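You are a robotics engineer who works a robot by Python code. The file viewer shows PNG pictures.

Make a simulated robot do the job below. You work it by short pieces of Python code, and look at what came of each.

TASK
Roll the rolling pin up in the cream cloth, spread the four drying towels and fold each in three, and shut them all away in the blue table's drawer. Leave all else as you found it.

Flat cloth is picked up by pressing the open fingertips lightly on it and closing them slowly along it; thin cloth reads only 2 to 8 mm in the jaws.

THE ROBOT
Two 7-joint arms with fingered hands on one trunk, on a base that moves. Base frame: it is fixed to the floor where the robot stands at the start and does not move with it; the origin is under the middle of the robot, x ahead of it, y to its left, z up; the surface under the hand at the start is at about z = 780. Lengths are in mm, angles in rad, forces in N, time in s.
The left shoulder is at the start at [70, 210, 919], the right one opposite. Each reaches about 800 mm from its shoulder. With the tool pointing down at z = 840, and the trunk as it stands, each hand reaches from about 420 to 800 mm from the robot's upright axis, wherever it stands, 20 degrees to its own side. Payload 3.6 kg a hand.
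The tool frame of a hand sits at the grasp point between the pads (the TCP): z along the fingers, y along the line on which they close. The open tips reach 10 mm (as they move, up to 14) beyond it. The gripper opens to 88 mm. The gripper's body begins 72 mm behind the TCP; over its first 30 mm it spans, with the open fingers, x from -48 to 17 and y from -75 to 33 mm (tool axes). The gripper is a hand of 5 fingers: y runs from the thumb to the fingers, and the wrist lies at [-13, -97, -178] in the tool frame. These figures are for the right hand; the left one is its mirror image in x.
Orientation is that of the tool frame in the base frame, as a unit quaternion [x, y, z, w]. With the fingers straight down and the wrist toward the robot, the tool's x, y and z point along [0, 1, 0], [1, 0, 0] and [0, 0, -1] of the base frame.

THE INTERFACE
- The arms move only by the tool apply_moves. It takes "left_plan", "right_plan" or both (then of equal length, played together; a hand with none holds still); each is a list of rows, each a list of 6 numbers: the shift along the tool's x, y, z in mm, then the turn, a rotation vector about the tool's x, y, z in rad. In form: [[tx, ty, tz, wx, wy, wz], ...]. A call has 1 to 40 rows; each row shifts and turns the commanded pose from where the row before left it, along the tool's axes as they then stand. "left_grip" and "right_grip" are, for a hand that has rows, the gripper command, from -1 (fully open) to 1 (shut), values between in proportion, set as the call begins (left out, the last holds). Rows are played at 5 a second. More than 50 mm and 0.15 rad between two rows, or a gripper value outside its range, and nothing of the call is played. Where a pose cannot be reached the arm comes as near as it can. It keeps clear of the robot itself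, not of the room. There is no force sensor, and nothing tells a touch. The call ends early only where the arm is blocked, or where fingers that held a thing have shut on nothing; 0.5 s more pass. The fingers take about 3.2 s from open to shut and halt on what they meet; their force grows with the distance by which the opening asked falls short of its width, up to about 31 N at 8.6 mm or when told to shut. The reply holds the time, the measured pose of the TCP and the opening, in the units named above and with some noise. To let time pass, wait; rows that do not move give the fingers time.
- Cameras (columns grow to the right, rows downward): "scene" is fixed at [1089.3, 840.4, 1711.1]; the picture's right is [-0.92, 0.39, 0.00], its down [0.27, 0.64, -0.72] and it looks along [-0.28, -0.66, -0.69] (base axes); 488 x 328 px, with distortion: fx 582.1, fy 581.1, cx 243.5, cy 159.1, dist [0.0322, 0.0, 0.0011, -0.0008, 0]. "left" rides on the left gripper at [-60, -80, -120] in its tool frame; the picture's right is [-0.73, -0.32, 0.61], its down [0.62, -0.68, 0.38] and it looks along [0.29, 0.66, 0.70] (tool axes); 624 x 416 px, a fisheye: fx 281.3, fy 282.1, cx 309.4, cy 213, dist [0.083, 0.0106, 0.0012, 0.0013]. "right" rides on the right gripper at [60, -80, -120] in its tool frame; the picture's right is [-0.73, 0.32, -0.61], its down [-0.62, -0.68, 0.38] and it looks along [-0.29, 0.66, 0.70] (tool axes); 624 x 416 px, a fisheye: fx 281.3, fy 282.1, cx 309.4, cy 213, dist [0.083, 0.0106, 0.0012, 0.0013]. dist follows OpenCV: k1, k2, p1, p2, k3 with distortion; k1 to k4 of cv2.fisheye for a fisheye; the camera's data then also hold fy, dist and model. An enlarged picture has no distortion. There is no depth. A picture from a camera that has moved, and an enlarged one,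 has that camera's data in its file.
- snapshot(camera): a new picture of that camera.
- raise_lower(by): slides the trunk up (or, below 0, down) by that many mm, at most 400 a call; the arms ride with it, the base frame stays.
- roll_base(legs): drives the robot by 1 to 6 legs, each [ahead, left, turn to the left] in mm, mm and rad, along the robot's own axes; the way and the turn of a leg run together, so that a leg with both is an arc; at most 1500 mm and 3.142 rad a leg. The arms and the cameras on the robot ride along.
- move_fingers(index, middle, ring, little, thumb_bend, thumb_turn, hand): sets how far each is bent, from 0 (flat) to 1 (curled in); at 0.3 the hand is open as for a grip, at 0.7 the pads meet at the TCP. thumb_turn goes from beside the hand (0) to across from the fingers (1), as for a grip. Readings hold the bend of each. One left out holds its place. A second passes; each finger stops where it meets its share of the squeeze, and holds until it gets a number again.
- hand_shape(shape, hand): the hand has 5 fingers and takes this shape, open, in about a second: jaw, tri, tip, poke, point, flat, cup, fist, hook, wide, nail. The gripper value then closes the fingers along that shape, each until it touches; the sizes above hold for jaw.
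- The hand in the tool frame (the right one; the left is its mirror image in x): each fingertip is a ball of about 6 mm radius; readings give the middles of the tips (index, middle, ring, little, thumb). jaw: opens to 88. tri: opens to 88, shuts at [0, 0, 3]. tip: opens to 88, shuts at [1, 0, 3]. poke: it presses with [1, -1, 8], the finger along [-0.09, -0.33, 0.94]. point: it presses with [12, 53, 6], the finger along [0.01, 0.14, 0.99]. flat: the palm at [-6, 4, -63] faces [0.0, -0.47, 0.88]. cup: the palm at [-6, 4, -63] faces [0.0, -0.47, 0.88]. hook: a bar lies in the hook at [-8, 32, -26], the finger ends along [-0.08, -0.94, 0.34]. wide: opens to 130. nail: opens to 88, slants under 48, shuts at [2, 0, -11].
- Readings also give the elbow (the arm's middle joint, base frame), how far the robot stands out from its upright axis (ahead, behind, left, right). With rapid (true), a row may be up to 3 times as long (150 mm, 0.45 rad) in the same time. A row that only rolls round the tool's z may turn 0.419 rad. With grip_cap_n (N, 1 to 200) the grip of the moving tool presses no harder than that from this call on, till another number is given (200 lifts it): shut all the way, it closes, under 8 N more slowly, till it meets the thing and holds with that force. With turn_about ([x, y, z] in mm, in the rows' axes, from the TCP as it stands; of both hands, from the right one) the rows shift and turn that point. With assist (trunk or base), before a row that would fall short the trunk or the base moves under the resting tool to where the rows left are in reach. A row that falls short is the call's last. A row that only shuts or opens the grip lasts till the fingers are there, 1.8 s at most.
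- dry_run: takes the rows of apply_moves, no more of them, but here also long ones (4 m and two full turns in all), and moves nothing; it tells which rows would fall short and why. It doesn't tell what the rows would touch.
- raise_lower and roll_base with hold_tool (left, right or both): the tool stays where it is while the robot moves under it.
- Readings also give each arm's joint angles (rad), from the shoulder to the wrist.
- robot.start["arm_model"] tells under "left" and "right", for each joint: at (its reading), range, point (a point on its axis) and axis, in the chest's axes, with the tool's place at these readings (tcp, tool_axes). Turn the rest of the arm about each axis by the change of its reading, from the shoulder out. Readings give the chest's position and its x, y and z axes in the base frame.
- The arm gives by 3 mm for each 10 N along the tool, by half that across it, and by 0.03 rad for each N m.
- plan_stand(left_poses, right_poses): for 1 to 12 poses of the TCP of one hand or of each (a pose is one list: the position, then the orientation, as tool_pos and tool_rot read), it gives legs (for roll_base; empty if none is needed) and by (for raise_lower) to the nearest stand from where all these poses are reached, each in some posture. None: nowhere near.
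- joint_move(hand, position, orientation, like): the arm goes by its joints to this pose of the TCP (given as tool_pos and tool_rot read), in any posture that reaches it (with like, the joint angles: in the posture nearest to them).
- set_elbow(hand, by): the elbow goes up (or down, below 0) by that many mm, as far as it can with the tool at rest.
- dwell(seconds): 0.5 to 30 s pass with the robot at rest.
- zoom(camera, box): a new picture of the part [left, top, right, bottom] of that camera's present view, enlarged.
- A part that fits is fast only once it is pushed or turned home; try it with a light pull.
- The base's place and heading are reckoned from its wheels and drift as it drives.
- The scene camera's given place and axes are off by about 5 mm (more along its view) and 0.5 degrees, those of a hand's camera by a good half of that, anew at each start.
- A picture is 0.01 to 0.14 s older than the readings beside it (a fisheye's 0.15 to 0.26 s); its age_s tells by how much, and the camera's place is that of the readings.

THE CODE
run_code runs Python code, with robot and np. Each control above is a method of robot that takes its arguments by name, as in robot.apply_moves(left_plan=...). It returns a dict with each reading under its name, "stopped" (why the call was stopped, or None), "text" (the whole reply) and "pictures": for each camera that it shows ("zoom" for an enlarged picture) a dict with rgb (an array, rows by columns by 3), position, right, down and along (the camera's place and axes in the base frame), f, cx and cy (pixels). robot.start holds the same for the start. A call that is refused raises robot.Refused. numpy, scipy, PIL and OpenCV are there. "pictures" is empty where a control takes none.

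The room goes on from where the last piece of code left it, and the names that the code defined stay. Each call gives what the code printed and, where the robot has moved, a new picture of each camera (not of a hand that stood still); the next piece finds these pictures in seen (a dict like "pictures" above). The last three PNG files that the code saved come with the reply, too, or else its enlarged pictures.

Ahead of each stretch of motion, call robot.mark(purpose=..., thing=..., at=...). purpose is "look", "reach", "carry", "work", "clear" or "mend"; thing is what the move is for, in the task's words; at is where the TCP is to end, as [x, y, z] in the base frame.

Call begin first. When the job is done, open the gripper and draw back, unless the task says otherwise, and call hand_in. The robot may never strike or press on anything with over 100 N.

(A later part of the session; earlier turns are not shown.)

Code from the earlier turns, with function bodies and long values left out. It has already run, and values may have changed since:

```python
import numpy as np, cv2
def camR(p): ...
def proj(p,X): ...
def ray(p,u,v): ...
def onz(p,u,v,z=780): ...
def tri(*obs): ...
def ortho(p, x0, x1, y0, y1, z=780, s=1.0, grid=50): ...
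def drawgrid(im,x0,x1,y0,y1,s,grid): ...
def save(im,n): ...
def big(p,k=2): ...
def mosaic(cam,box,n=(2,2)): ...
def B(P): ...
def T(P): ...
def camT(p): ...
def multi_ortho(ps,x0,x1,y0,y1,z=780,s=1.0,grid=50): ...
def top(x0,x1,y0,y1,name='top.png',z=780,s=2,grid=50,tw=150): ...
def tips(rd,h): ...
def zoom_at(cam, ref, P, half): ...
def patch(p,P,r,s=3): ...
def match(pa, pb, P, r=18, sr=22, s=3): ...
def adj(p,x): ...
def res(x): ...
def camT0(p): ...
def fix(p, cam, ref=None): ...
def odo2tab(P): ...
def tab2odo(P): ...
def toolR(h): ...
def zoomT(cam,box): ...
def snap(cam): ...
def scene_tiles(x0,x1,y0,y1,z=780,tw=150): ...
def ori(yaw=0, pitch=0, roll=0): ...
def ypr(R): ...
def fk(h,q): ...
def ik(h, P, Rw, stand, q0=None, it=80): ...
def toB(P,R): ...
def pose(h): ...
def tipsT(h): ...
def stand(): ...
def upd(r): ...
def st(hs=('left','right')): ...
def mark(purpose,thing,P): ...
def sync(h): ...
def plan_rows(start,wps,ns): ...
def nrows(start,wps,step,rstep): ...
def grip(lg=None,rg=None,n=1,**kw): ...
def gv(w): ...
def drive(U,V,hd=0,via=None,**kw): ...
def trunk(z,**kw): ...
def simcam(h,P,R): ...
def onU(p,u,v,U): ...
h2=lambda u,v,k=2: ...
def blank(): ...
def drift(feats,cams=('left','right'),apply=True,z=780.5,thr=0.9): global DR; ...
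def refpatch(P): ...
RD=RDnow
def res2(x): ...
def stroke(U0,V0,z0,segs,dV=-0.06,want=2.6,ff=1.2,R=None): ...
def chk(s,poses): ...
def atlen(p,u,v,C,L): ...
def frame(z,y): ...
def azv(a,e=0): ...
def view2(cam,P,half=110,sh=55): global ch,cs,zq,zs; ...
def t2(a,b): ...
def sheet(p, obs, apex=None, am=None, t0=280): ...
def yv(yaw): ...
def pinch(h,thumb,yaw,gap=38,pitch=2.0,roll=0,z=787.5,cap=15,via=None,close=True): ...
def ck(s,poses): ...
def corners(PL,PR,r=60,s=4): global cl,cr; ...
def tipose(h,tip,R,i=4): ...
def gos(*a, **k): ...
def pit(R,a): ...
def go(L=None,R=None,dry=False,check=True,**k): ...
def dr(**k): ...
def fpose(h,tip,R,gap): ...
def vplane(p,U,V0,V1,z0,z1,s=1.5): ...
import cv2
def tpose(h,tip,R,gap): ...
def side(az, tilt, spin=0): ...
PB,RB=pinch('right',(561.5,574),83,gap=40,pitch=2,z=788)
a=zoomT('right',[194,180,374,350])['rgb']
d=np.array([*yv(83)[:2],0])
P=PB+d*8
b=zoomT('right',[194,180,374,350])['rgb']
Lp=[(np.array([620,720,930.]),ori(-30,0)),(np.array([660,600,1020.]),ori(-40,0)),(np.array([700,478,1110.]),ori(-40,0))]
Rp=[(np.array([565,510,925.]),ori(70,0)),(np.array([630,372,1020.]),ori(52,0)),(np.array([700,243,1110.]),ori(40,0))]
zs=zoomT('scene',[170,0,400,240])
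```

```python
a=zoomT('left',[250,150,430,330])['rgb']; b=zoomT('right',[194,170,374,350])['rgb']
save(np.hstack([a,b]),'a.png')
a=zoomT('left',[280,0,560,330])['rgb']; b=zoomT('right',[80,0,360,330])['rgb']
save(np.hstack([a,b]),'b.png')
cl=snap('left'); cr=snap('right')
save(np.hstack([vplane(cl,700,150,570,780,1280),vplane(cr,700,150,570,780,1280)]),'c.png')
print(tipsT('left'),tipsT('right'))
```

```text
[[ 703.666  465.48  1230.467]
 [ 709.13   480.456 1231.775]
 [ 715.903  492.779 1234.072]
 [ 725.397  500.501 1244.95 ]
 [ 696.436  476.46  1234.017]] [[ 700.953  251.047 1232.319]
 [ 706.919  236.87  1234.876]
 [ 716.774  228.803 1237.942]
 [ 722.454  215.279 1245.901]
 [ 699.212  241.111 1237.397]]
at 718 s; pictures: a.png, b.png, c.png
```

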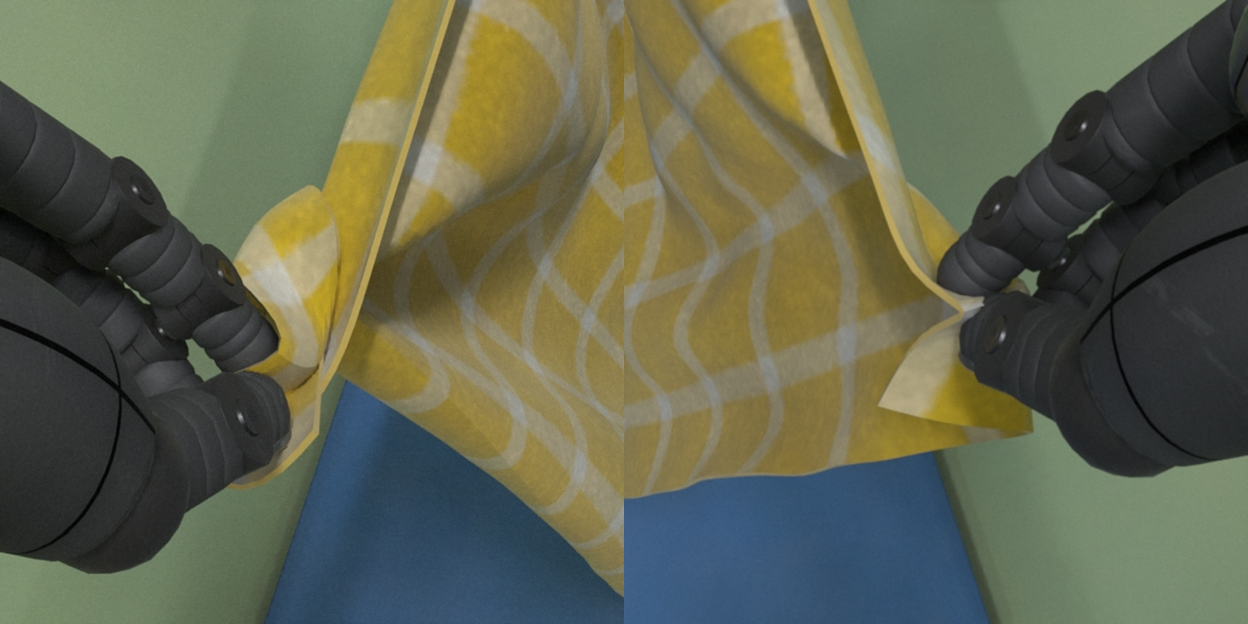

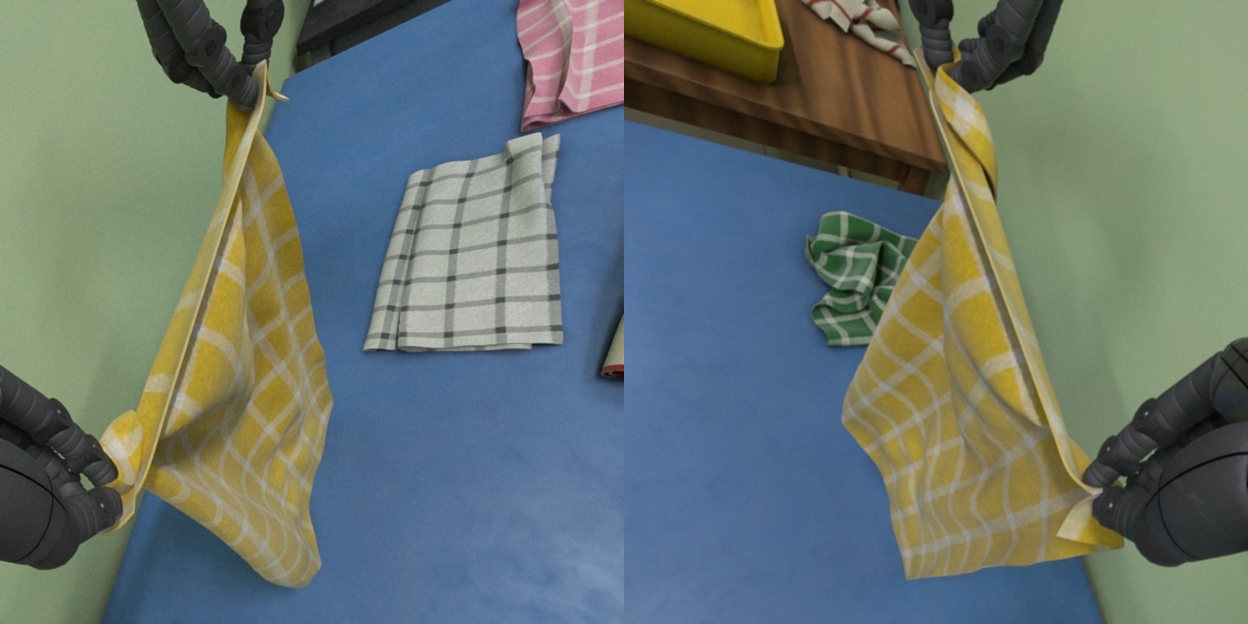

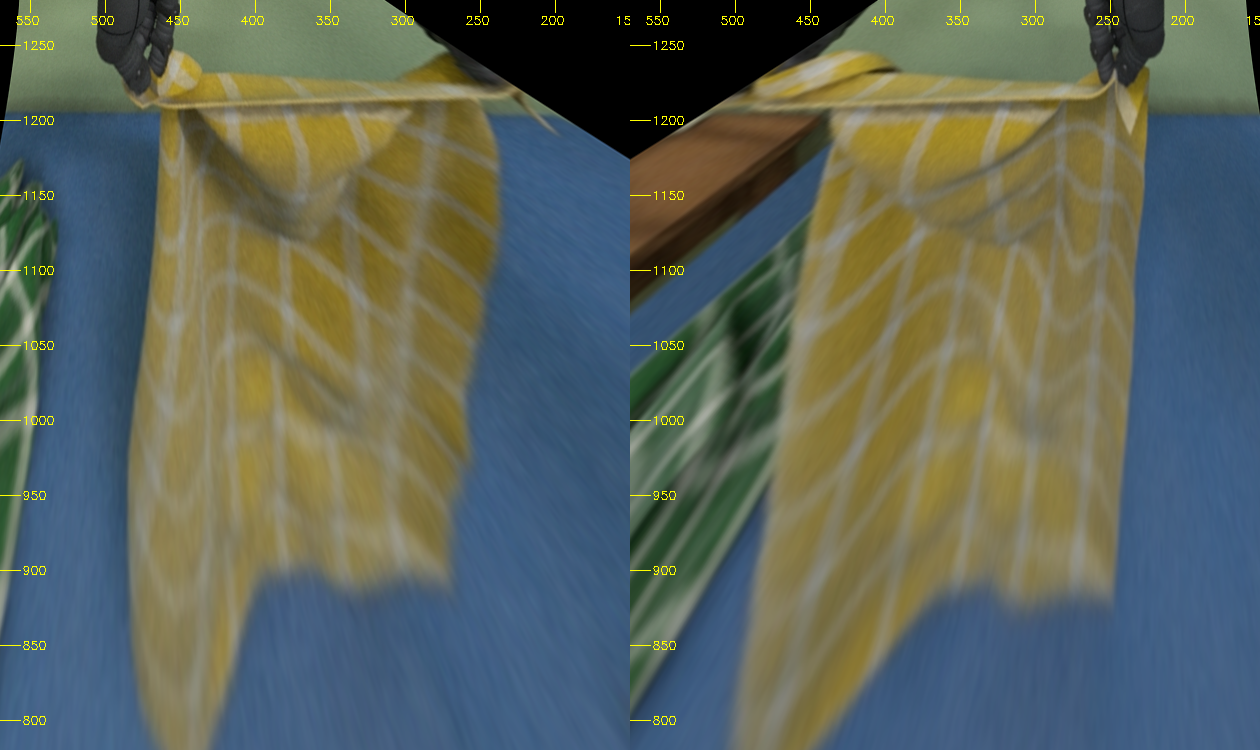

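```python
ql=np.array(RD['left_joint angles'])
for Ub,P,yw,ch in ((113,[720,478,1235],45,1295),(113,[720,478,1235],70,1295),(113,[720,478,1235],90,1400),(113,[560,478,1000],50,1295),(113,[420,478,830],50,1295),(0,[350,478,830],50,1295),(0,[350,478,830],70,1295),(0,[350,478,830],70,1150)):
    o=ik('left',np.array(P,float),ori(yw,0),(Ub,365,0,ch),np.array([2.3,0.4,-2.2,1.6,1.6,-1.3,1.9])); print(Ub,P,yw,np.round(o[0],2),round(float(o[1]),1),round(float(o[3]),2),o[4].round())
print(RD["left joints allow a turn about the tool's z of"])
print(dr(L=[(np.array([700,476,1235.]),ori(0,0)),(np.array([700,474,1235.]),ori(60,0)),(np.array([700,474,1235.]),ori(100,0))]))
```

```text
113 [720, 478, 1235] 45 [ 2.26  0.18 -2.29  1.36  1.73 -1.35  1.76] 0.0 0.07 [ 429.  608. 1475.]
113 [720, 478, 1235] 70 [ 2.31 -0.02 -2.54  1.23  2.05 -1.38  2.  ] 8.2 0.03 [ 423.  554. 1485.]
113 [720, 478, 1235] 90 [ 2.09 -0.02 -2.54  1.21  2.03 -1.38  2.4 ] 16.3 0.03 [ 459.  553. 1532.]
113 [560, 478, 1000] 50 [ 1.94  0.2  -2.38  2.02  1.26 -1.34  2.7 ] 0.0 0.08 [ 473.  618. 1385.]
113 [420, 478, 830] 50 [ 1.4   0.14 -2.48  1.94  0.9  -1.38  2.97] 24.9 0.03 [ 479.  600. 1222.]
0 [350, 478, 830] 50 [ 1.42  0.12 -2.49  1.88  0.9  -1.38  2.97] 10.6 0.03 [ 368.  595. 1228.]
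0 [350, 478, 830] 70 [ 1.39  0.13 -2.39  1.7   1.18 -1.38  2.97] 24.8 0.03 [ 366.  595. 1221.]
0 [350, 478, 830] 70 [ 1.89  0.14 -2.37  2.07  1.53 -1.38  2.97] 24.7 0.03 [ 365.  596. 1228.]
[0.873, -1.745]
left hand would fall short: row 17, 18, 19, 20, 21 (row 17: joint 3, 6 at its end (1 is at the shoulder); short by 1.0 mm and 0.07 rad; no clear posture reaches the last
at 718 s; pictures: scene
```

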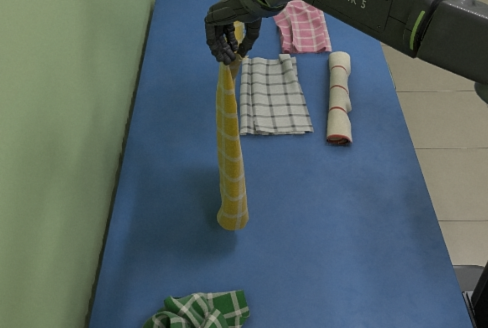

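```python
drive(200,362,0)
st()
UL=stand()[0]+650
Lp=[(np.array([UL-30,472,1240.]),ori(-5,0)),(np.array([UL,470,1245.]),ori(35,0))]
Rp=[(np.array([UL-30,241,1240.]),ori(35,0)),(np.array([UL,241,1245.]),ori(30,0))]
print(dr(L=Lp,R=Rp))
go(L=Lp,R=Rp,step=12,rstep=0.1,hold=3)
a=zoomT('left',[250,150,430,330])['rgb']; b=zoomT('right',[80,0,360,330])['rgb']
save(np.hstack([a,b]),'a.png')
```

```text
left [ 784.9  475.5 1235.6] [-39.5  -0.1  -0.1] gap 3.0 q [ 2.02  0.7  -1.85  1.59  1.8  -0.95  0.19]
right [ 785.1  242.1 1238. ] [40.1  0.1  0.1] gap 0.0 q [ 1.67  0.71 -1.33  1.58  1.53 -1.24  0.2 ]
stand [ 199.4  358.9   -0.  1295.5] t 720.1
left [ 784.9  475.5 1235.6] [-39.5  -0.1  -0.1] gap 3.0 q [ 2.02  0.7  -1.85  1.59  1.8  -0.95  0.19]
right [ 785.1  242.1 1238. ] [40.1  0.1  0.1] gap 0.0 q [ 1.67  0.71 -1.33  1.58  1.53 -1.24  0.2 ]
stand [ 199.4  358.9   -0.  1295.5] t 720.1
every row is in reach
left [ 850.4  470.4 1243.5] [34.6 -0.   0. ] err [ 1.   0.4 -1.5] gap 1.8
right [ 850.1  241.1 1243.9] [30.2  0.1  0.2] err [ 0.8  0.1 -1.1] gap 0.0
at 725 s; pictures: scene, right, left, a.png
```

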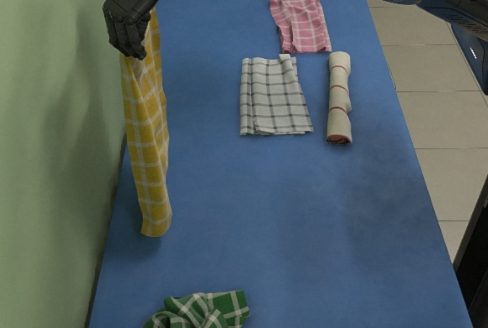

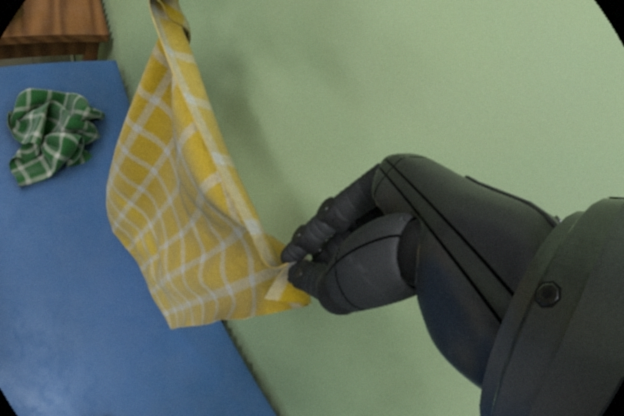

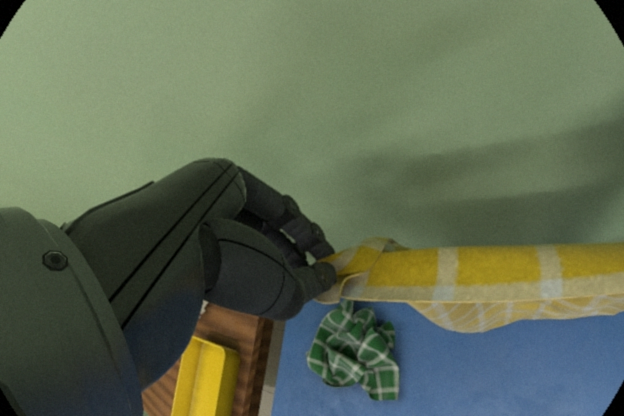

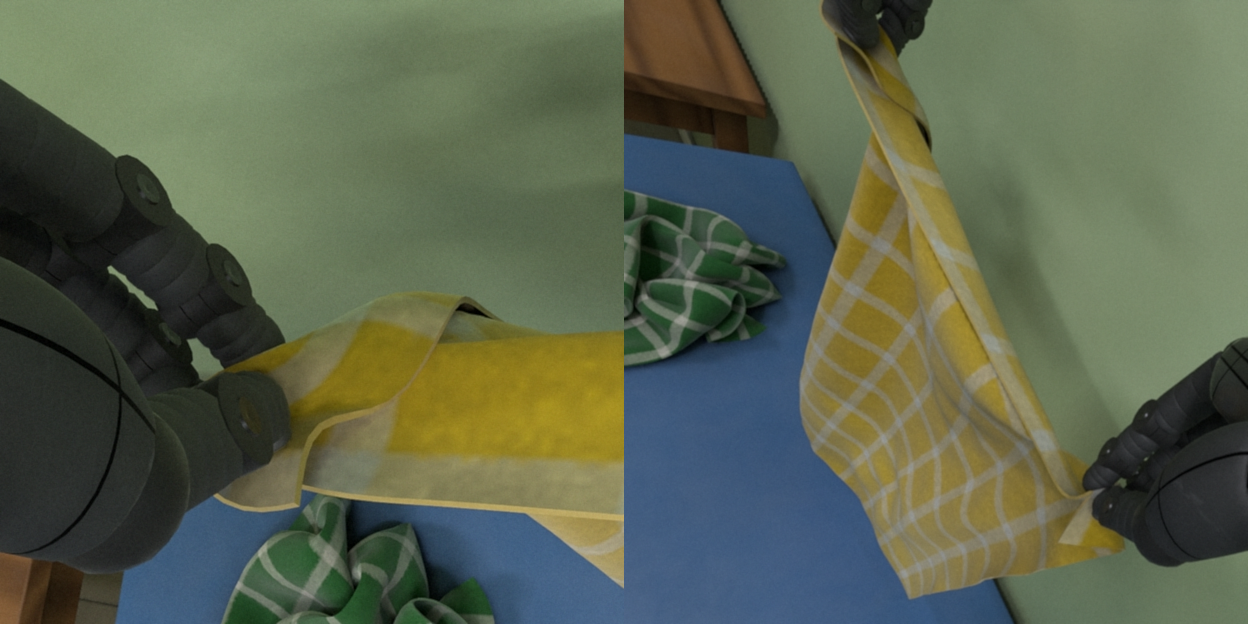

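```python
mark('work','yellow towel: spread',[345,470,803])
Lp=[(np.array([825,470,1215.]),ori(35,0)),(np.array([660,470,1050.]),ori(30,0)),(np.array([495,470,885.]),ori(22,0))]
Rp=[(np.array([825,241,1215.]),ori(30,0)),(np.array([660,241,1050.]),ori(35,0)),(np.array([495,241,885.]),ori(40,0))]
print(dr(L=Lp,R=Rp))
go(L=Lp,R=Rp,step=26)
drive(100,360,0)
st()
save(ortho(snap('scene'),280,970,120,660,782,1.4,50),'a.png')
```

```text
left hand would fall short: row 12, 13 (row 12: joint 3, 6 at its end (1 is at the shoulder); short by 24.0 mm and 0.017 rad; another posture of the arm reaches the last 
DRY: left hand would fall short: row 18, 19, 20 (row 18: joint 3, 6 at its end (1 is at the shoulder); short by 10.0 mm and 0.017 rad; another posture of the arm reaches the last pose; with assist the robot looks for a place from which the rows are in reach)
left fingertips at the last pose, as now bent (base frame): [[639.0, 228.0, 882.0], [634.0, 244.0, 883.0], [632.0, 258.0, 884.0], [634.0, 270.0, 895.0], [628.0, 233.0, 884.0]]
right fingertips at the last pose, as now bent (base frame): [[543.0, 
Traceback (most recent call last):
  File "code268", line 5, in <module>
    go(L=Lp,R=Rp,step=26)
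    ~~^^^^^^^^^^^^^^^^^^^
  File "code164", line 10, in go
    print('DRY:',r['text'][:500]); raise ValueError('not in reach')
                                   ^^^^^^^^^^^^^^^^^^^^^^^^^^^^^^^^
ValueError: not in reach
at 725 s; pictures: scene
```

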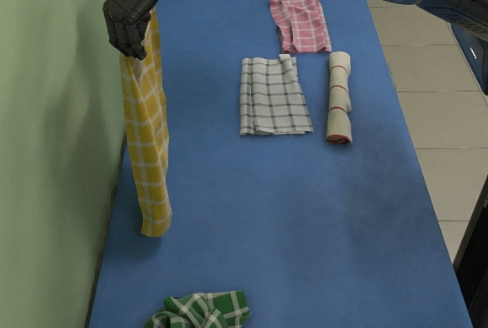

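```python
for yw,Ue in ((22,540),(10,520),(0,500),(10,500)):
    Lp=[(np.array([825,470,1215.]),ori(35,0)),(np.array([660,470,1050.]),ori(25,0)),(np.array([Ue,470,Ue+390.]),ori(yw,0))]
    Rp=[(np.array([825,241,1215.]),ori(30,0)),(np.array([660,241,1050.]),ori(35,0)),(np.array([Ue,241,Ue+390.]),ori(40,0))]
    print(yw,Ue,dr(L=Lp,R=Rp)[:100])
```

```text
22 540 every row is in reach
10 520 left hand would fall short: row 12 (row 12: joint 3, 6 at its end (1 is at the shoulder); short by 3
0 500 left hand would fall short: row 12, 13 (row 12: joint 3, 6 at its end (1 is at the shoulder); short 
10 500 left hand would fall short: row 12, 13 (row 12: joint 3, 6 at its end (1 is at the shoulder); short
at 725 s; pictures: scene
```

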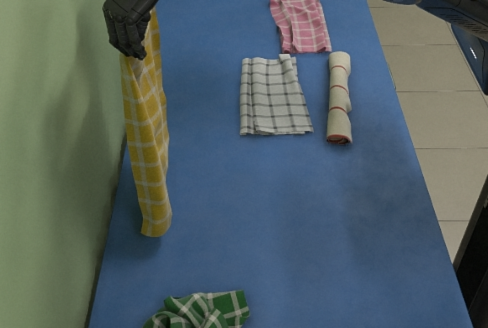

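```python
Lp=[(np.array([825,470,1215.]),ori(35,0)),(np.array([660,470,1045.]),ori(25,0)),(np.array([545,470,915.]),ori(20,0))]
Rp=[(np.array([825,241,1215.]),ori(30,0)),(np.array([660,241,1045.]),ori(35,0)),(np.array([545,241,915.]),ori(40,0))]
go(L=Lp,R=Rp,step=26)
drive(55,360,0)
st()
save(ortho(snap('scene'),280,970,120,660,782,1.4,50),'a.png')
```

```text
left [547.1 470.  914.5] [20.2 -0.6 -0.1] err [ 2.1  0.  -0.5] gap 1.8
right [544.8 241.7 914.5] [40.1  0.1  0.1] err [-0.2  0.7 -0.5] gap 0.0
left [404.1 470.8 915.2] [20.2 -0.6 -0.1] gap 1.8 q [ 1.69  0.18 -2.56  2.31  0.62 -1.42  2.83]
right [401.9 242.4 915.3] [40.1  0.1  0.1] gap 0.0 q [ 0.91  1.04 -1.7   2.33  0.3  -0.88  0.96]
stand [  57.   361.4    0.1 1295.1] t 731.5
left [404.1 470.8 915.2] [20.2 -0.6 -0.1] gap 1.8 q [ 1.69  0.18 -2.56  2.31  0.62 -1.42  2.83]
right [401.9 242.4 915.3] [40.1  0.1  0.1] gap 0.0 q [ 0.91  1.04 -1.7   2.33  0.3  -0.88  0.96]
stand [  57.   361.4    0.1 1295.1] t 731.5
at 732 s; pictures: scene, right, left, a.png
```

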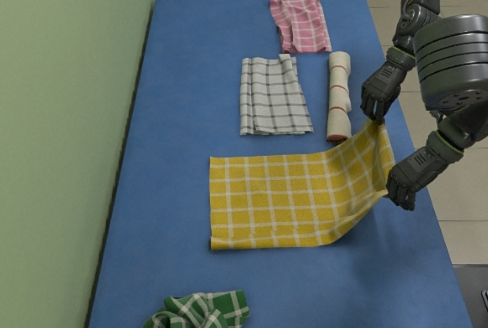

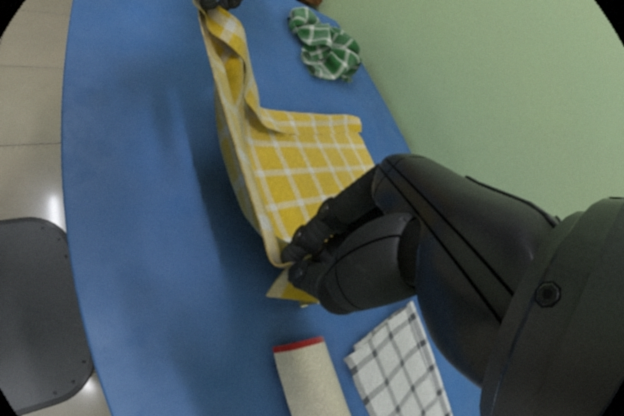

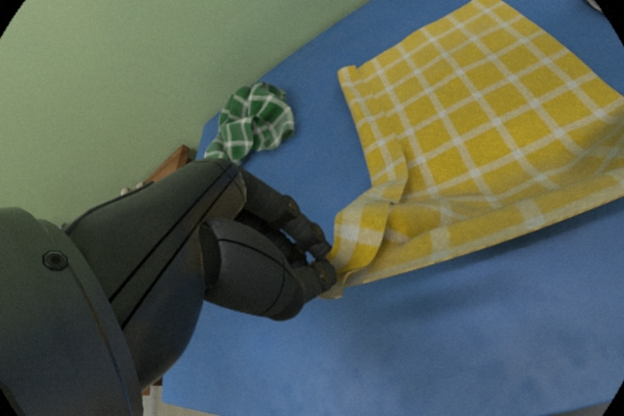

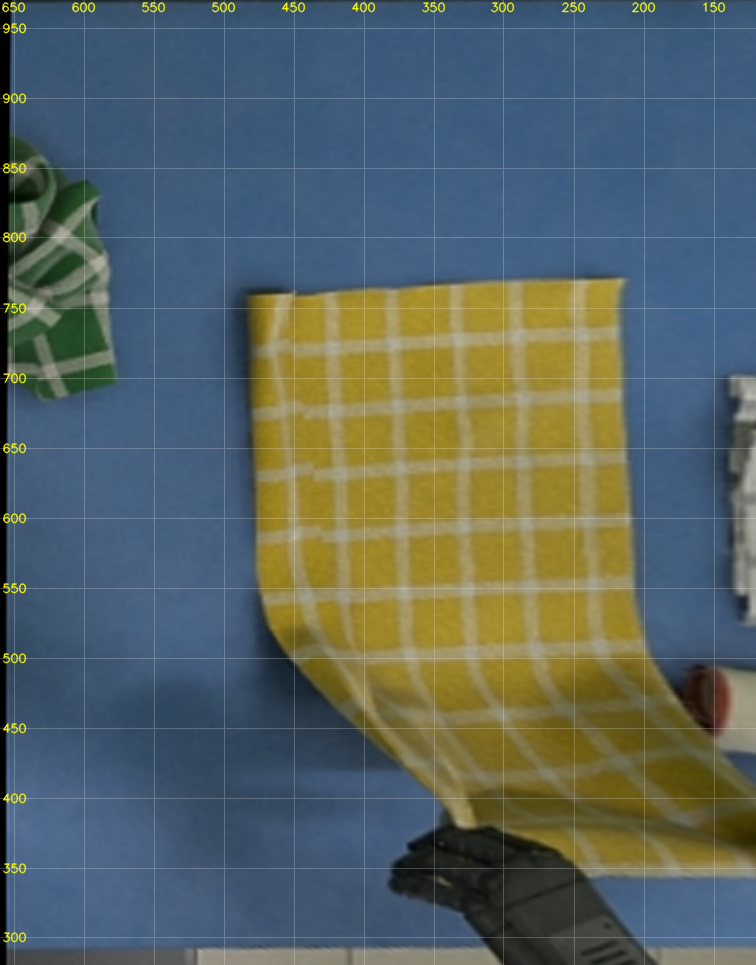

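```python
Lp=[(np.array([385,470,870.]),ori(15,0)),(np.array([360,470,825.]),ori(10,0)),(np.array([350,470,803.]),ori(8,0))]
Rp=[(np.array([385,242,870.]),ori(40,0)),(np.array([360,242,825.]),ori(40,0)),(np.array([350,242,803.]),ori(40,0))]
print(dr(L=Lp,R=Rp)[:300])
go(L=Lp,R=Rp,step=20)
st()
a=zoomT('left',[250,150,450,350])['rgb']
mark('mend','yellow towel: twisted corner',[360,470,850])
grip(lg=gv(34),n=1)
b=zoomT('left',[250,150,450,350])['rgb']
save(np.hstack([a,b]),'a.png')
```

```text
left hand would fall short: row 1, 2, 3, 4, 5 (row 1: joint 3, 6 at its end (1 is at the shoulder); short by 19.0 mm and 0.035 rad; another posture of the arm reaches the
DRY: left hand would fall short: row 1, 2, 3, 4, 6 (row 1: joint 3, 6 at its end (1 is at the shoulder); short by 9.0 mm and 0.017 rad; another posture of the arm reaches the last pose; with assist the robot looks for a place from which the rows are in reach)
left fingertips at the last pose, as now bent (base frame): [[505.0, 283.0, 799.0], [504.0, 299.0, 800.0], [505.0, 314.0, 801.0], [510.0, 325.0, 812.0], [495.0, 290.0, 801.0]]
right fingertips at the last pose, as now bent (base frame): [[412.0,
Traceback (most recent call last):
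  File "code271", line 4, in <module>
    go(L=Lp,R=Rp,step=20)
    ~~^^^^^^^^^^^^^^^^^^^
  File "code164", line 10, in go
    print('DRY:',r['text'][:500]); raise ValueError('not in reach')
                                   ^^^^^^^^^^^^^^^^^^^^^^^^^^^^^^^^
ValueError: not in reach
at 734 s; pictures: scene
```

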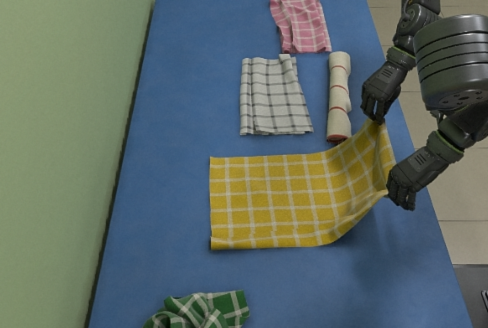

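```python
print(RD['left_elbow'],RD['right_elbow'])
for q0 in ([1.0,1.0,-1.6,2.3,0.3,-1.0,1.7],[0.7,0.8,-1.4,2.2,0.1,-1.2,1.7]):
    for P,yw in (([404,471,915.],20),([350,470,803.],8)):
        o=ik('left',np.array(P,float),ori(yw,0),(57,361,0,1295),np.array(q0)); print(np.round(o[0],2),round(float(o[1]),1),round(float(o[3]),2),o[4].round())
```

```text
[630.0, 385.0, 1307.0] [194.0, -197.0, 1182.0]
[ 1.69  0.2  -2.54  2.28  0.64 -1.38  2.77] 4.9 0.03 [ 430.  616. 1309.]
[-0.49  0.22 -0.52  2.07 -0.52 -1.07  0.82] 0.0 0.34 [   7.  624. 1016.]
[ 1.69  0.2  -2.54  2.28  0.64 -1.38  2.77] 4.9 0.03 [ 430.  616. 1309.]
[-0.49  0.21 -0.51  2.07 -0.52 -1.07  0.81] 0.0 0.34 [   6.  622. 1016.]
at 734 s; pictures: none, as the robot has not moved
```

```python
drive(-15,350,0,hold_tool='both')
print(dr(L=Lp,R=Rp)[:300])
go(L=Lp,R=Rp,step=20)
st()
a=zoomT('left',[250,150,450,350])['rgb']
mark('mend','yellow towel: twisted corner',[360,470,850])
grip(lg=gv(34),n=1)
b=zoomT('left',[250,150,450,350])['rgb']
save(np.hstack([a,b]),'a.png')
```

```text
left [408.4 471.8 913.9] [20.2 -0.6 -0. ] gap 1.8 q [ 1.75  0.26 -2.56  2.13  0.65 -1.21  2.63]
right [406.4 244.1 914.2] [40.1  0.   0.2] gap 0.0 q [ 1.02  0.92 -1.66  2.11  0.52 -0.81  0.83]
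stand [ -11.9  345.1   -0.2 1295.1] t 736.4
every row is in reach
left [349.9 469.2 802.9] [ 8.  -0.3 -0.2] err [-0.1 -0.8 -0.1] gap 1.8
right [350.2 242.1 802.8] [40.   0.1  0.1] err [ 0.2  0.1 -0.2] gap 0.0
left [349.9 469.2 802.9] [ 8.  -0.3 -0.2] gap 1.8 q [ 1.27  0.39 -2.48  1.98  0.18 -1.31  2.45]
right [350.2 242.1 802.8] [40.   0.1  0.1] gap 0.0 q [ 0.7   0.86 -1.67  1.94  0.1  -0.68  1.  ]
stand [ -11.8  345.    -0.2 1294.6] t 739.6
gaps 34.5 0.0
at 741 s; pictures: scene, right, left, a.png
```

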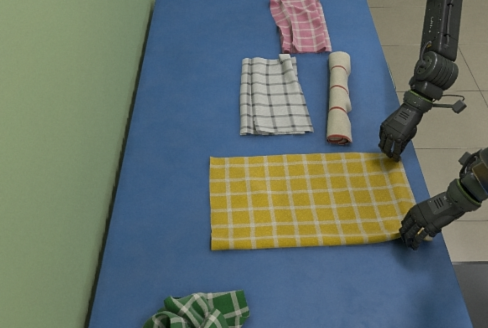

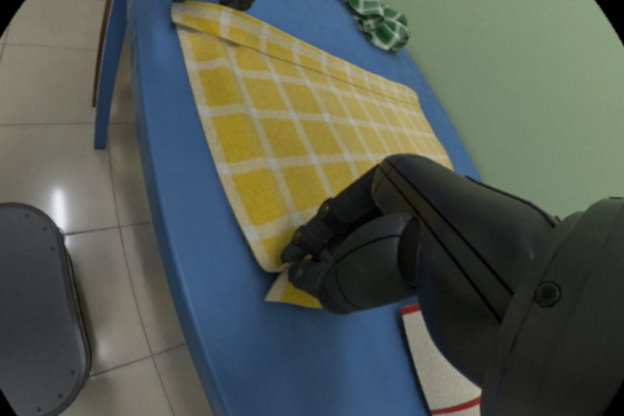

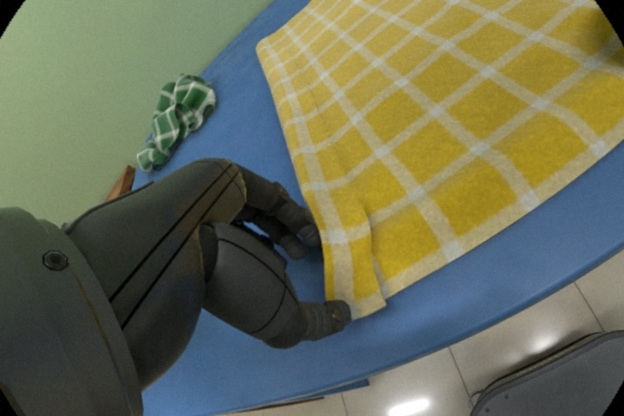

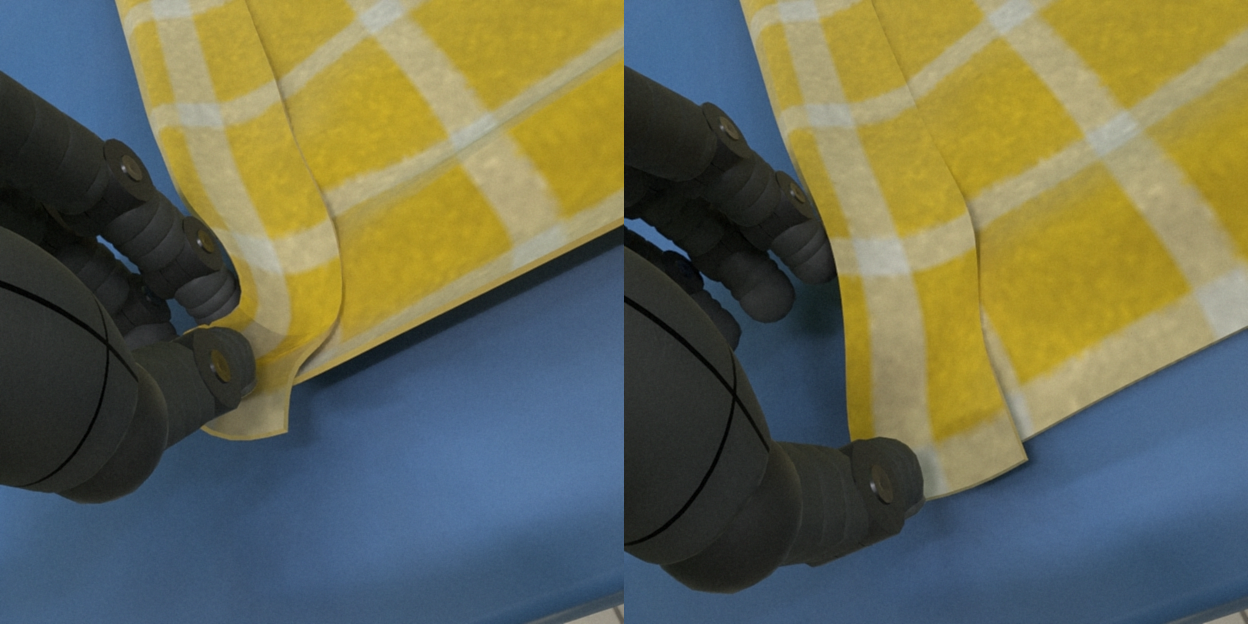

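```python
cl=snap('left'); cr=snap('right')
im=top(300,800,180,540,'a.png',z=783,s=2,grid=50)
z=zoomT('right',[170,0,440,150]); save(z['rgb'],'b.png')
z=zoomT('left',[240,20,420,260]); save(z['rgb'],'c.png')
```

```text
at 741 s; pictures: a.png, b.png, c.png
```

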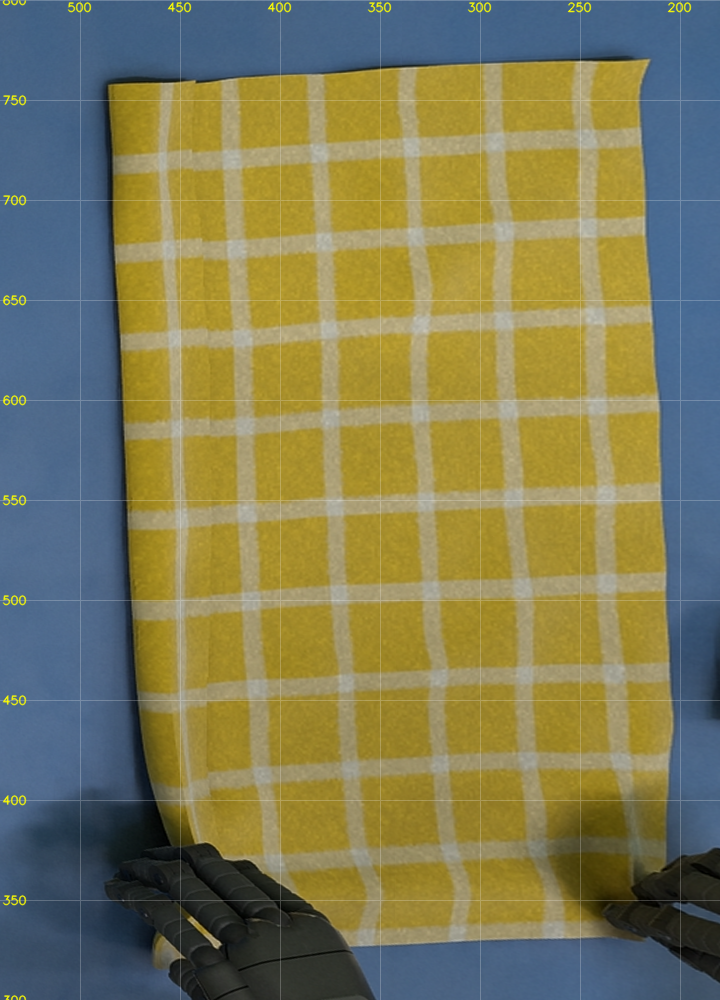

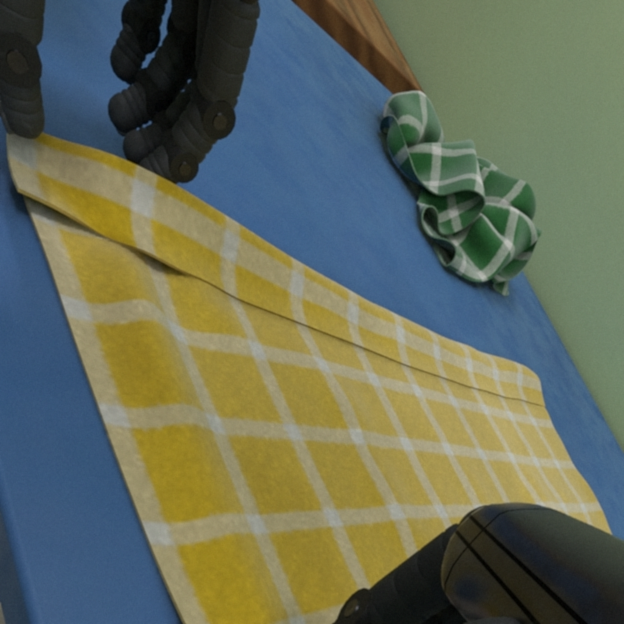

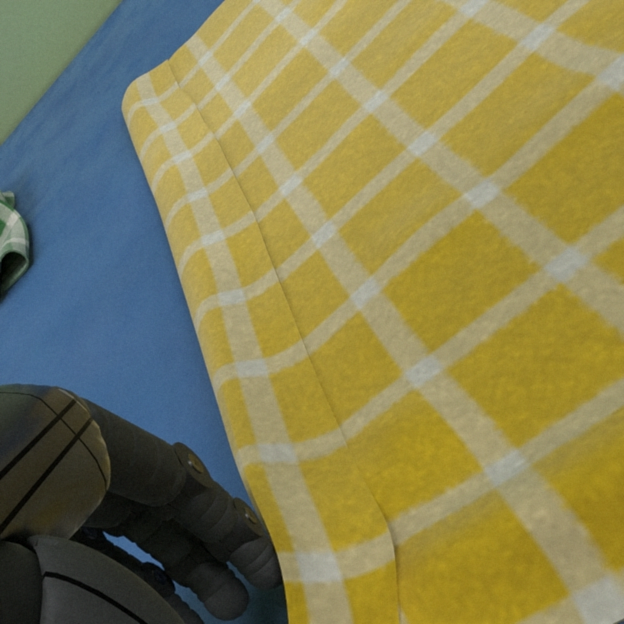

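```python
grip(rg=gv(36),n=1)
go(L=[(np.array([352,478,830.]),ori(5,0)),(np.array([440,500,890.]),ori(-35,-5)),(np.array([500,490,900.]),ori(-60,-10))],
   R=[(np.array([348,238,830.]),ori(40,0)),(np.array([365,280,880.]),ori(50,8)),(np.array([380,320,890.]),ori(58,14))],lg=gv(50),step=35)
save(top(300,800,180,540,'a.png',z=783,s=1.5,grid=50) if False else ortho(snap('scene'),280,820,160,560,782,1.6,50),'a.png')
RLs=ori(-72,-18); RRs=ori(68,20)
S=(90,350,0,1220)
for v in (415,490):
    P,_=fpose('left',[650,v,790],RLs,70); o=ik('left',P,RLs,S,np.array(RD['left_joint angles'])); print(P.round(),np.round(o[0],2),round(float(o[1]),1),round(float(o[3]),2))
    P,_=tpose('right',[440,v,790],RRs,70); o=ik('right',P,RRs,S,np.array(RD['right_joint angles'])); print(P.round(),np.round(o[0],2),round(float(o[1]),1),round(float(o[3]),2))
```

```text
gaps 34.7 36.6
left [500.4 489.5 900.3] [-59.9  -9.8  -0.1] err [ 0.4 -0.5  0.3] gap 48.5
right [380.3 320.2 890.3] [57.8 14.2  0.1] err [0.3 0.2 0.3] gap 36.6
[636. 451. 806.] [ 1.15  0.44 -1.59  1.18  1.47 -0.96 -0.55] 0.0 0.45
[454. 450. 806.] [ 0.71  0.47 -1.55  1.83  0.3  -0.48  0.51] 0.0 0.68
[636. 526. 806.] [ 1.14  0.6  -1.56  1.21  1.54 -0.97 -0.7 ] 0.0 0.45
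[454. 525. 806.] [ 0.7   0.24 -1.54  1.66  0.28 -0.55  0.52] 0.0 0.64
at 745 s; pictures: scene, right, left, a.png
```

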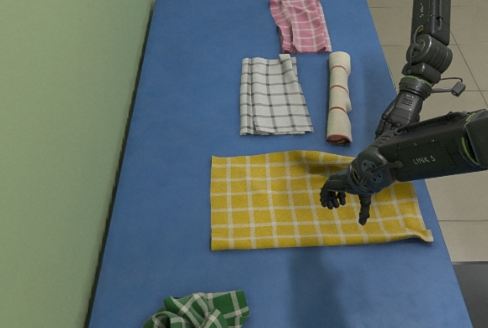

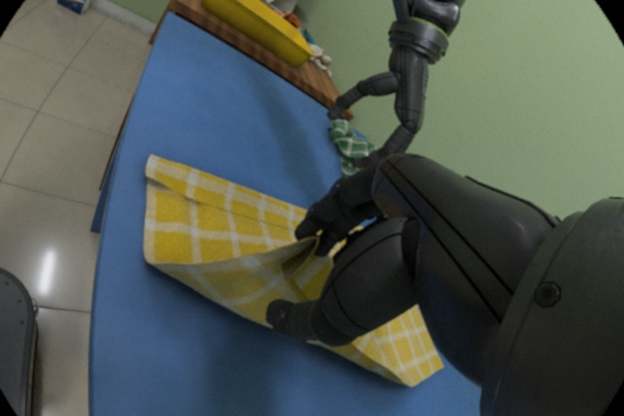

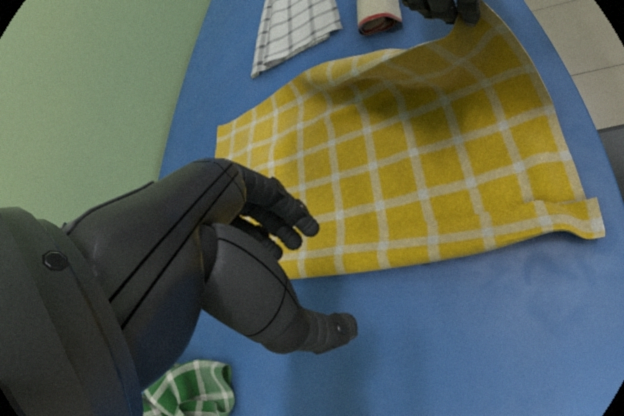

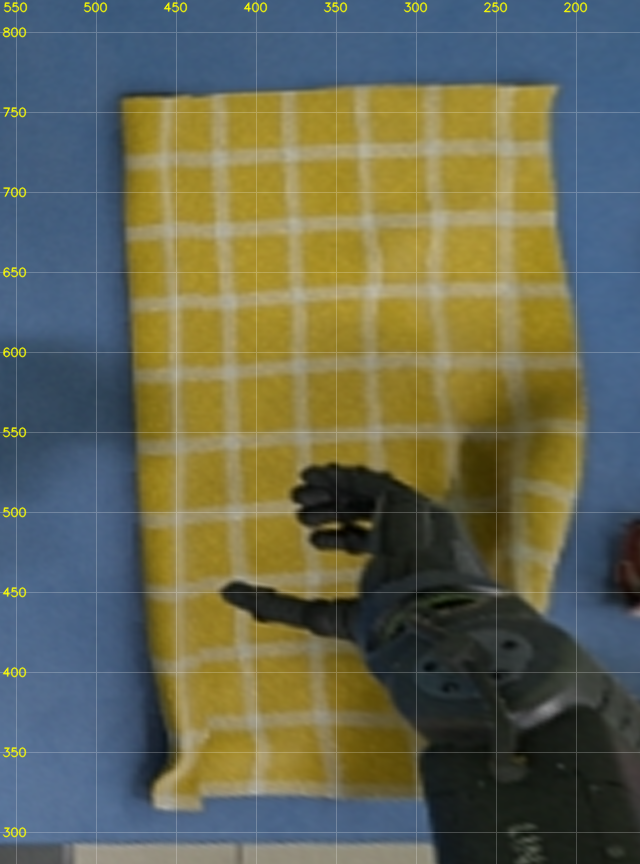

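```python
mark('mend','yellow towel: corner stuck between fingers',[332,215,802])
a=zoomT('right',[220,170,400,350])['rgb']
go(R=[(np.array([352,255,850.]),ori(50,6)),(np.array([336,218,815.]),ori(45,0)),(np.array([333,212,803.]),ori(45,0))],step=22)
b=zoomT('right',[220,170,400,350])['rgb']
print(RD['right_bend'])
r=robot.move_fingers(hand='right',index=0.3); upd(r); print(RD['right_bend'])
c=zoomT('right',[220,170,400,350])['rgb']
save(np.hstack([a,b,c]),'a.png')
```

```text
right [333.4 212.3 803.5] [44.8  0.1 -0.2] err [0.4 0.3 0.5] gap 36.6
[0.53, 0.54, 0.54, 0.54, 0.53, 1.0]
[0.46, 0.54, 0.54, 0.54, 0.52, 1.0]
at 749 s; pictures: scene, right, a.png
```

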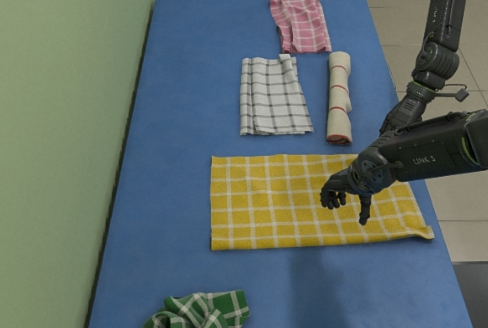

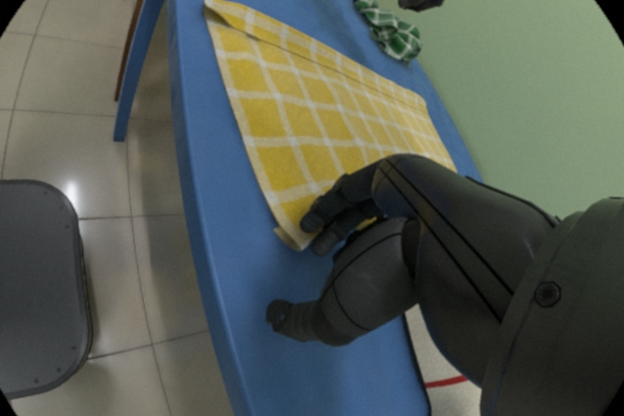

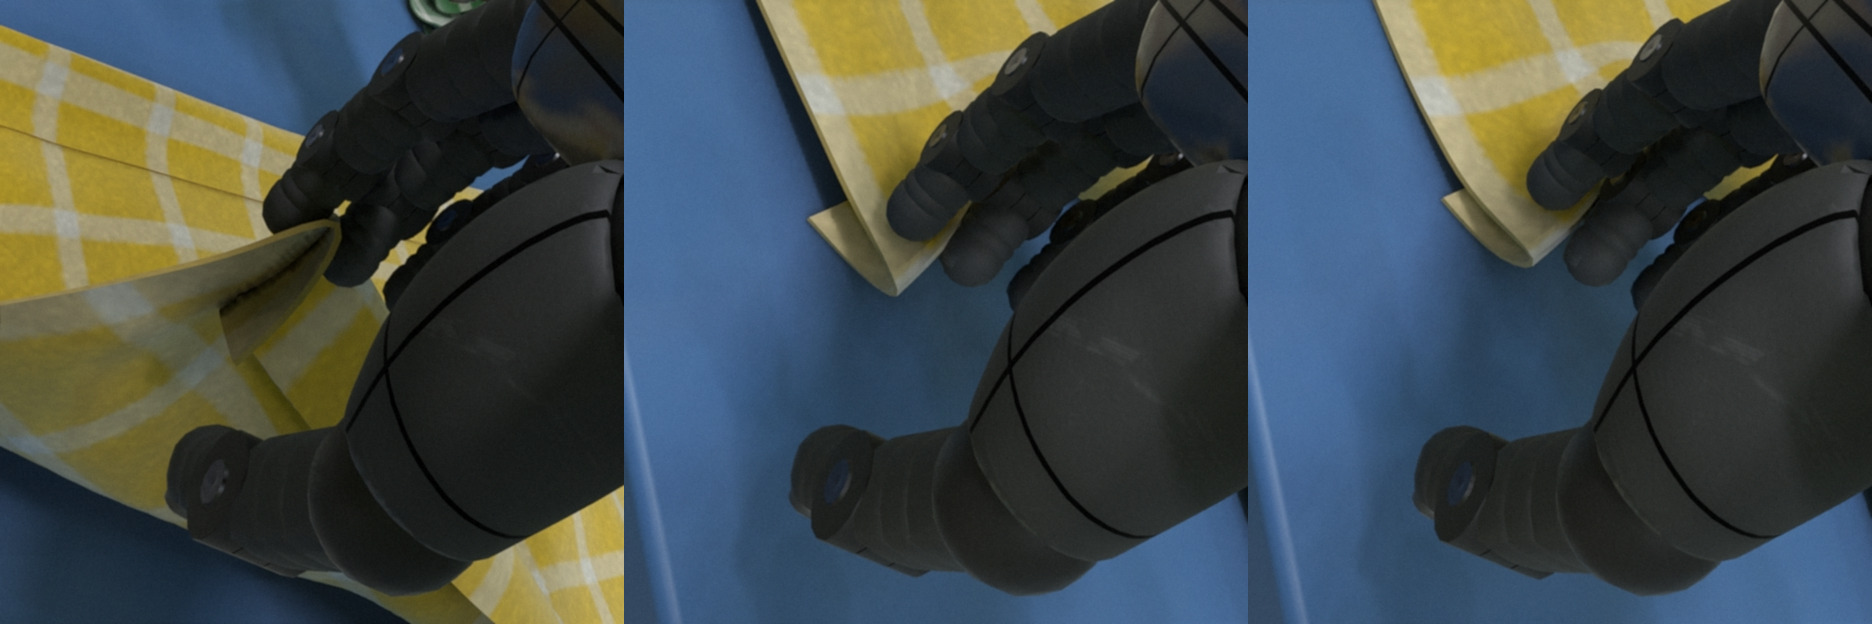

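```python
r=robot.move_fingers(hand='right',index=0.25,middle=0.6); upd(r); print(RD['right_bend'])
a=zoomT('right',[220,170,400,350])['rgb']
go(R=[(np.array([333,212,824.]),ori(45,0))],step=12)
print(RD['right_bend'])
b=zoomT('right',[220,170,400,350])['rgb']
save(np.hstack([a,b]),'a.png')
```

```text
[0.34, 0.6, 0.54, 0.54, 0.52, 1.0]
right [333.3 212.5 824.2] [44.8  0.1 -0.2] err [0.3 0.5 0.2] gap 65.5
[0.26, 0.6, 0.54, 0.54, 0.52, 1.0]
at 751 s; pictures: scene, right, a.png
```

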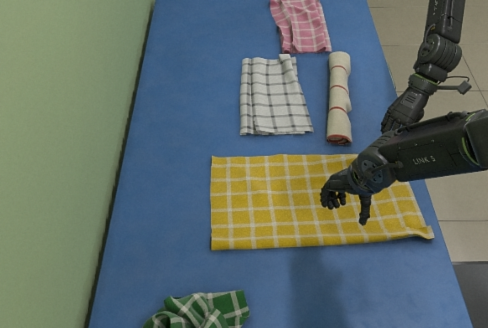

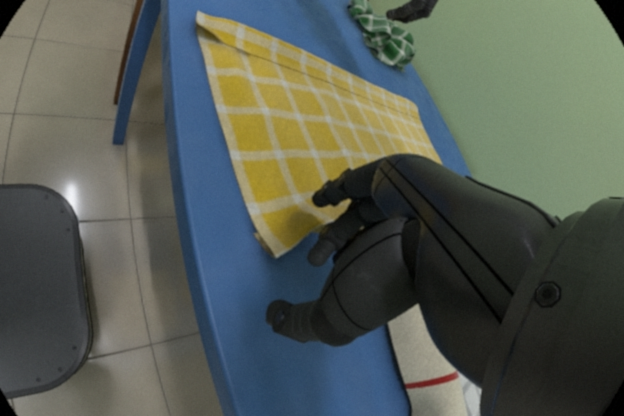

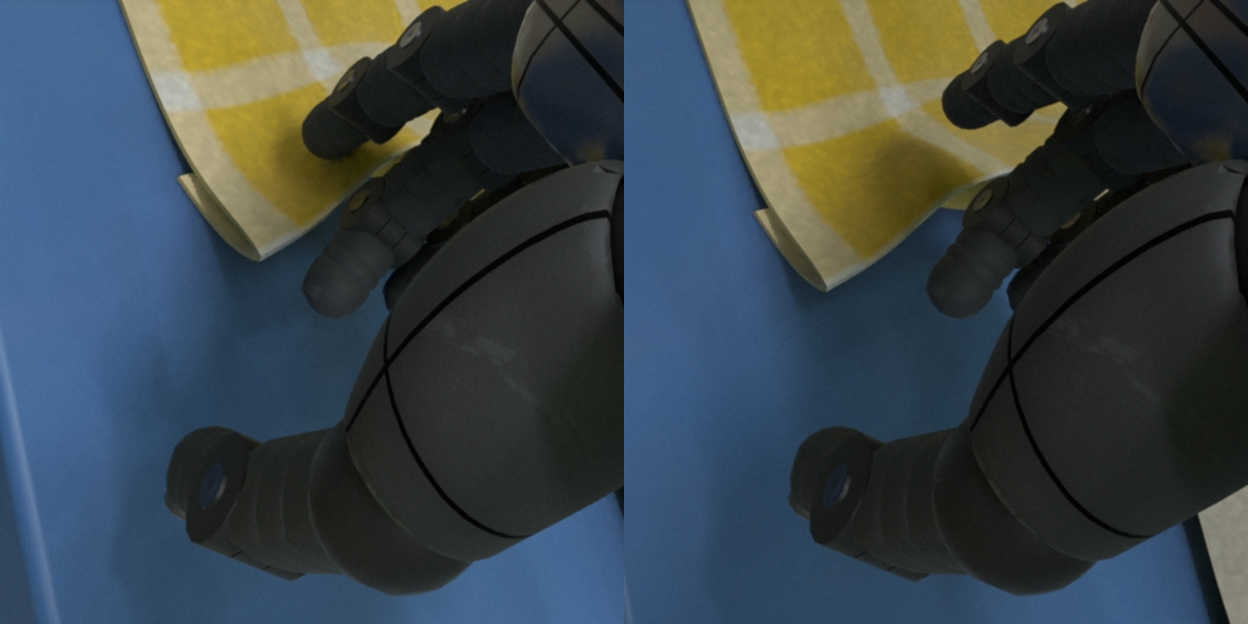

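```python
mark('work','yellow towel: spread (open the folded-over side)',[440,450,806])
go(R=[(np.array([340,270,880.]),ori(55,10)),(np.array([345,370,895.]),ori(65,16))],L=[(np.array([515,470,905.]),ori(-66,-14)),(np.array([530,455,910.]),RLs)],rg=gv(70),lg=gv(70),step=40)
drive(88,350,0)
trunk(1240)
st()
cl=snap('left'); cr=snap('right'); sc=snap('scene')
save(np.hstack([ortho(cr,290,800,190,520,783,1.5,50),ortho(cl,290,800,190,520,783,1.5,50),ortho(sc,290,800,190,520,783,1.5,50)]),'a.png')
```

```text
left [529.6 454.2 909.9] [-72.1 -18.2  -0.1] err [-0.4 -0.8 -0.1] gap 69.0
right [345.  370.7 895.4] [64.9 15.9  0.1] err [0.  0.7 0.4] gap 69.0
left [626.3 461.  910.3] [-72.  -18.1   0. ] gap 69.0 q [ 1.54  0.42 -2.16  1.33  1.89 -0.68 -0.51]
right [442.  376.3 895.6] [64.9 15.9  0.1] gap 69.0 q [ 0.87  0.71 -1.71  2.06  0.21 -0.52  0.74]
stand [  86.7  355.5    0.  1294.3] t 754.9
left [626.6 460.5 856.4] [-72.  -18.1   0. ] gap 69.0 q [ 1.54  0.42 -2.15  1.33  1.88 -0.68 -0.5 ]
right [443.  376.  841.5] [64.9 15.9  0.1] gap 69.0 q [ 0.87  0.71 -1.71  2.06  0.21 -0.52  0.74]
stand [  86.7  355.6    0.  1240.2] t 756.1
at 756 s; pictures: scene, right, left, a.png
```

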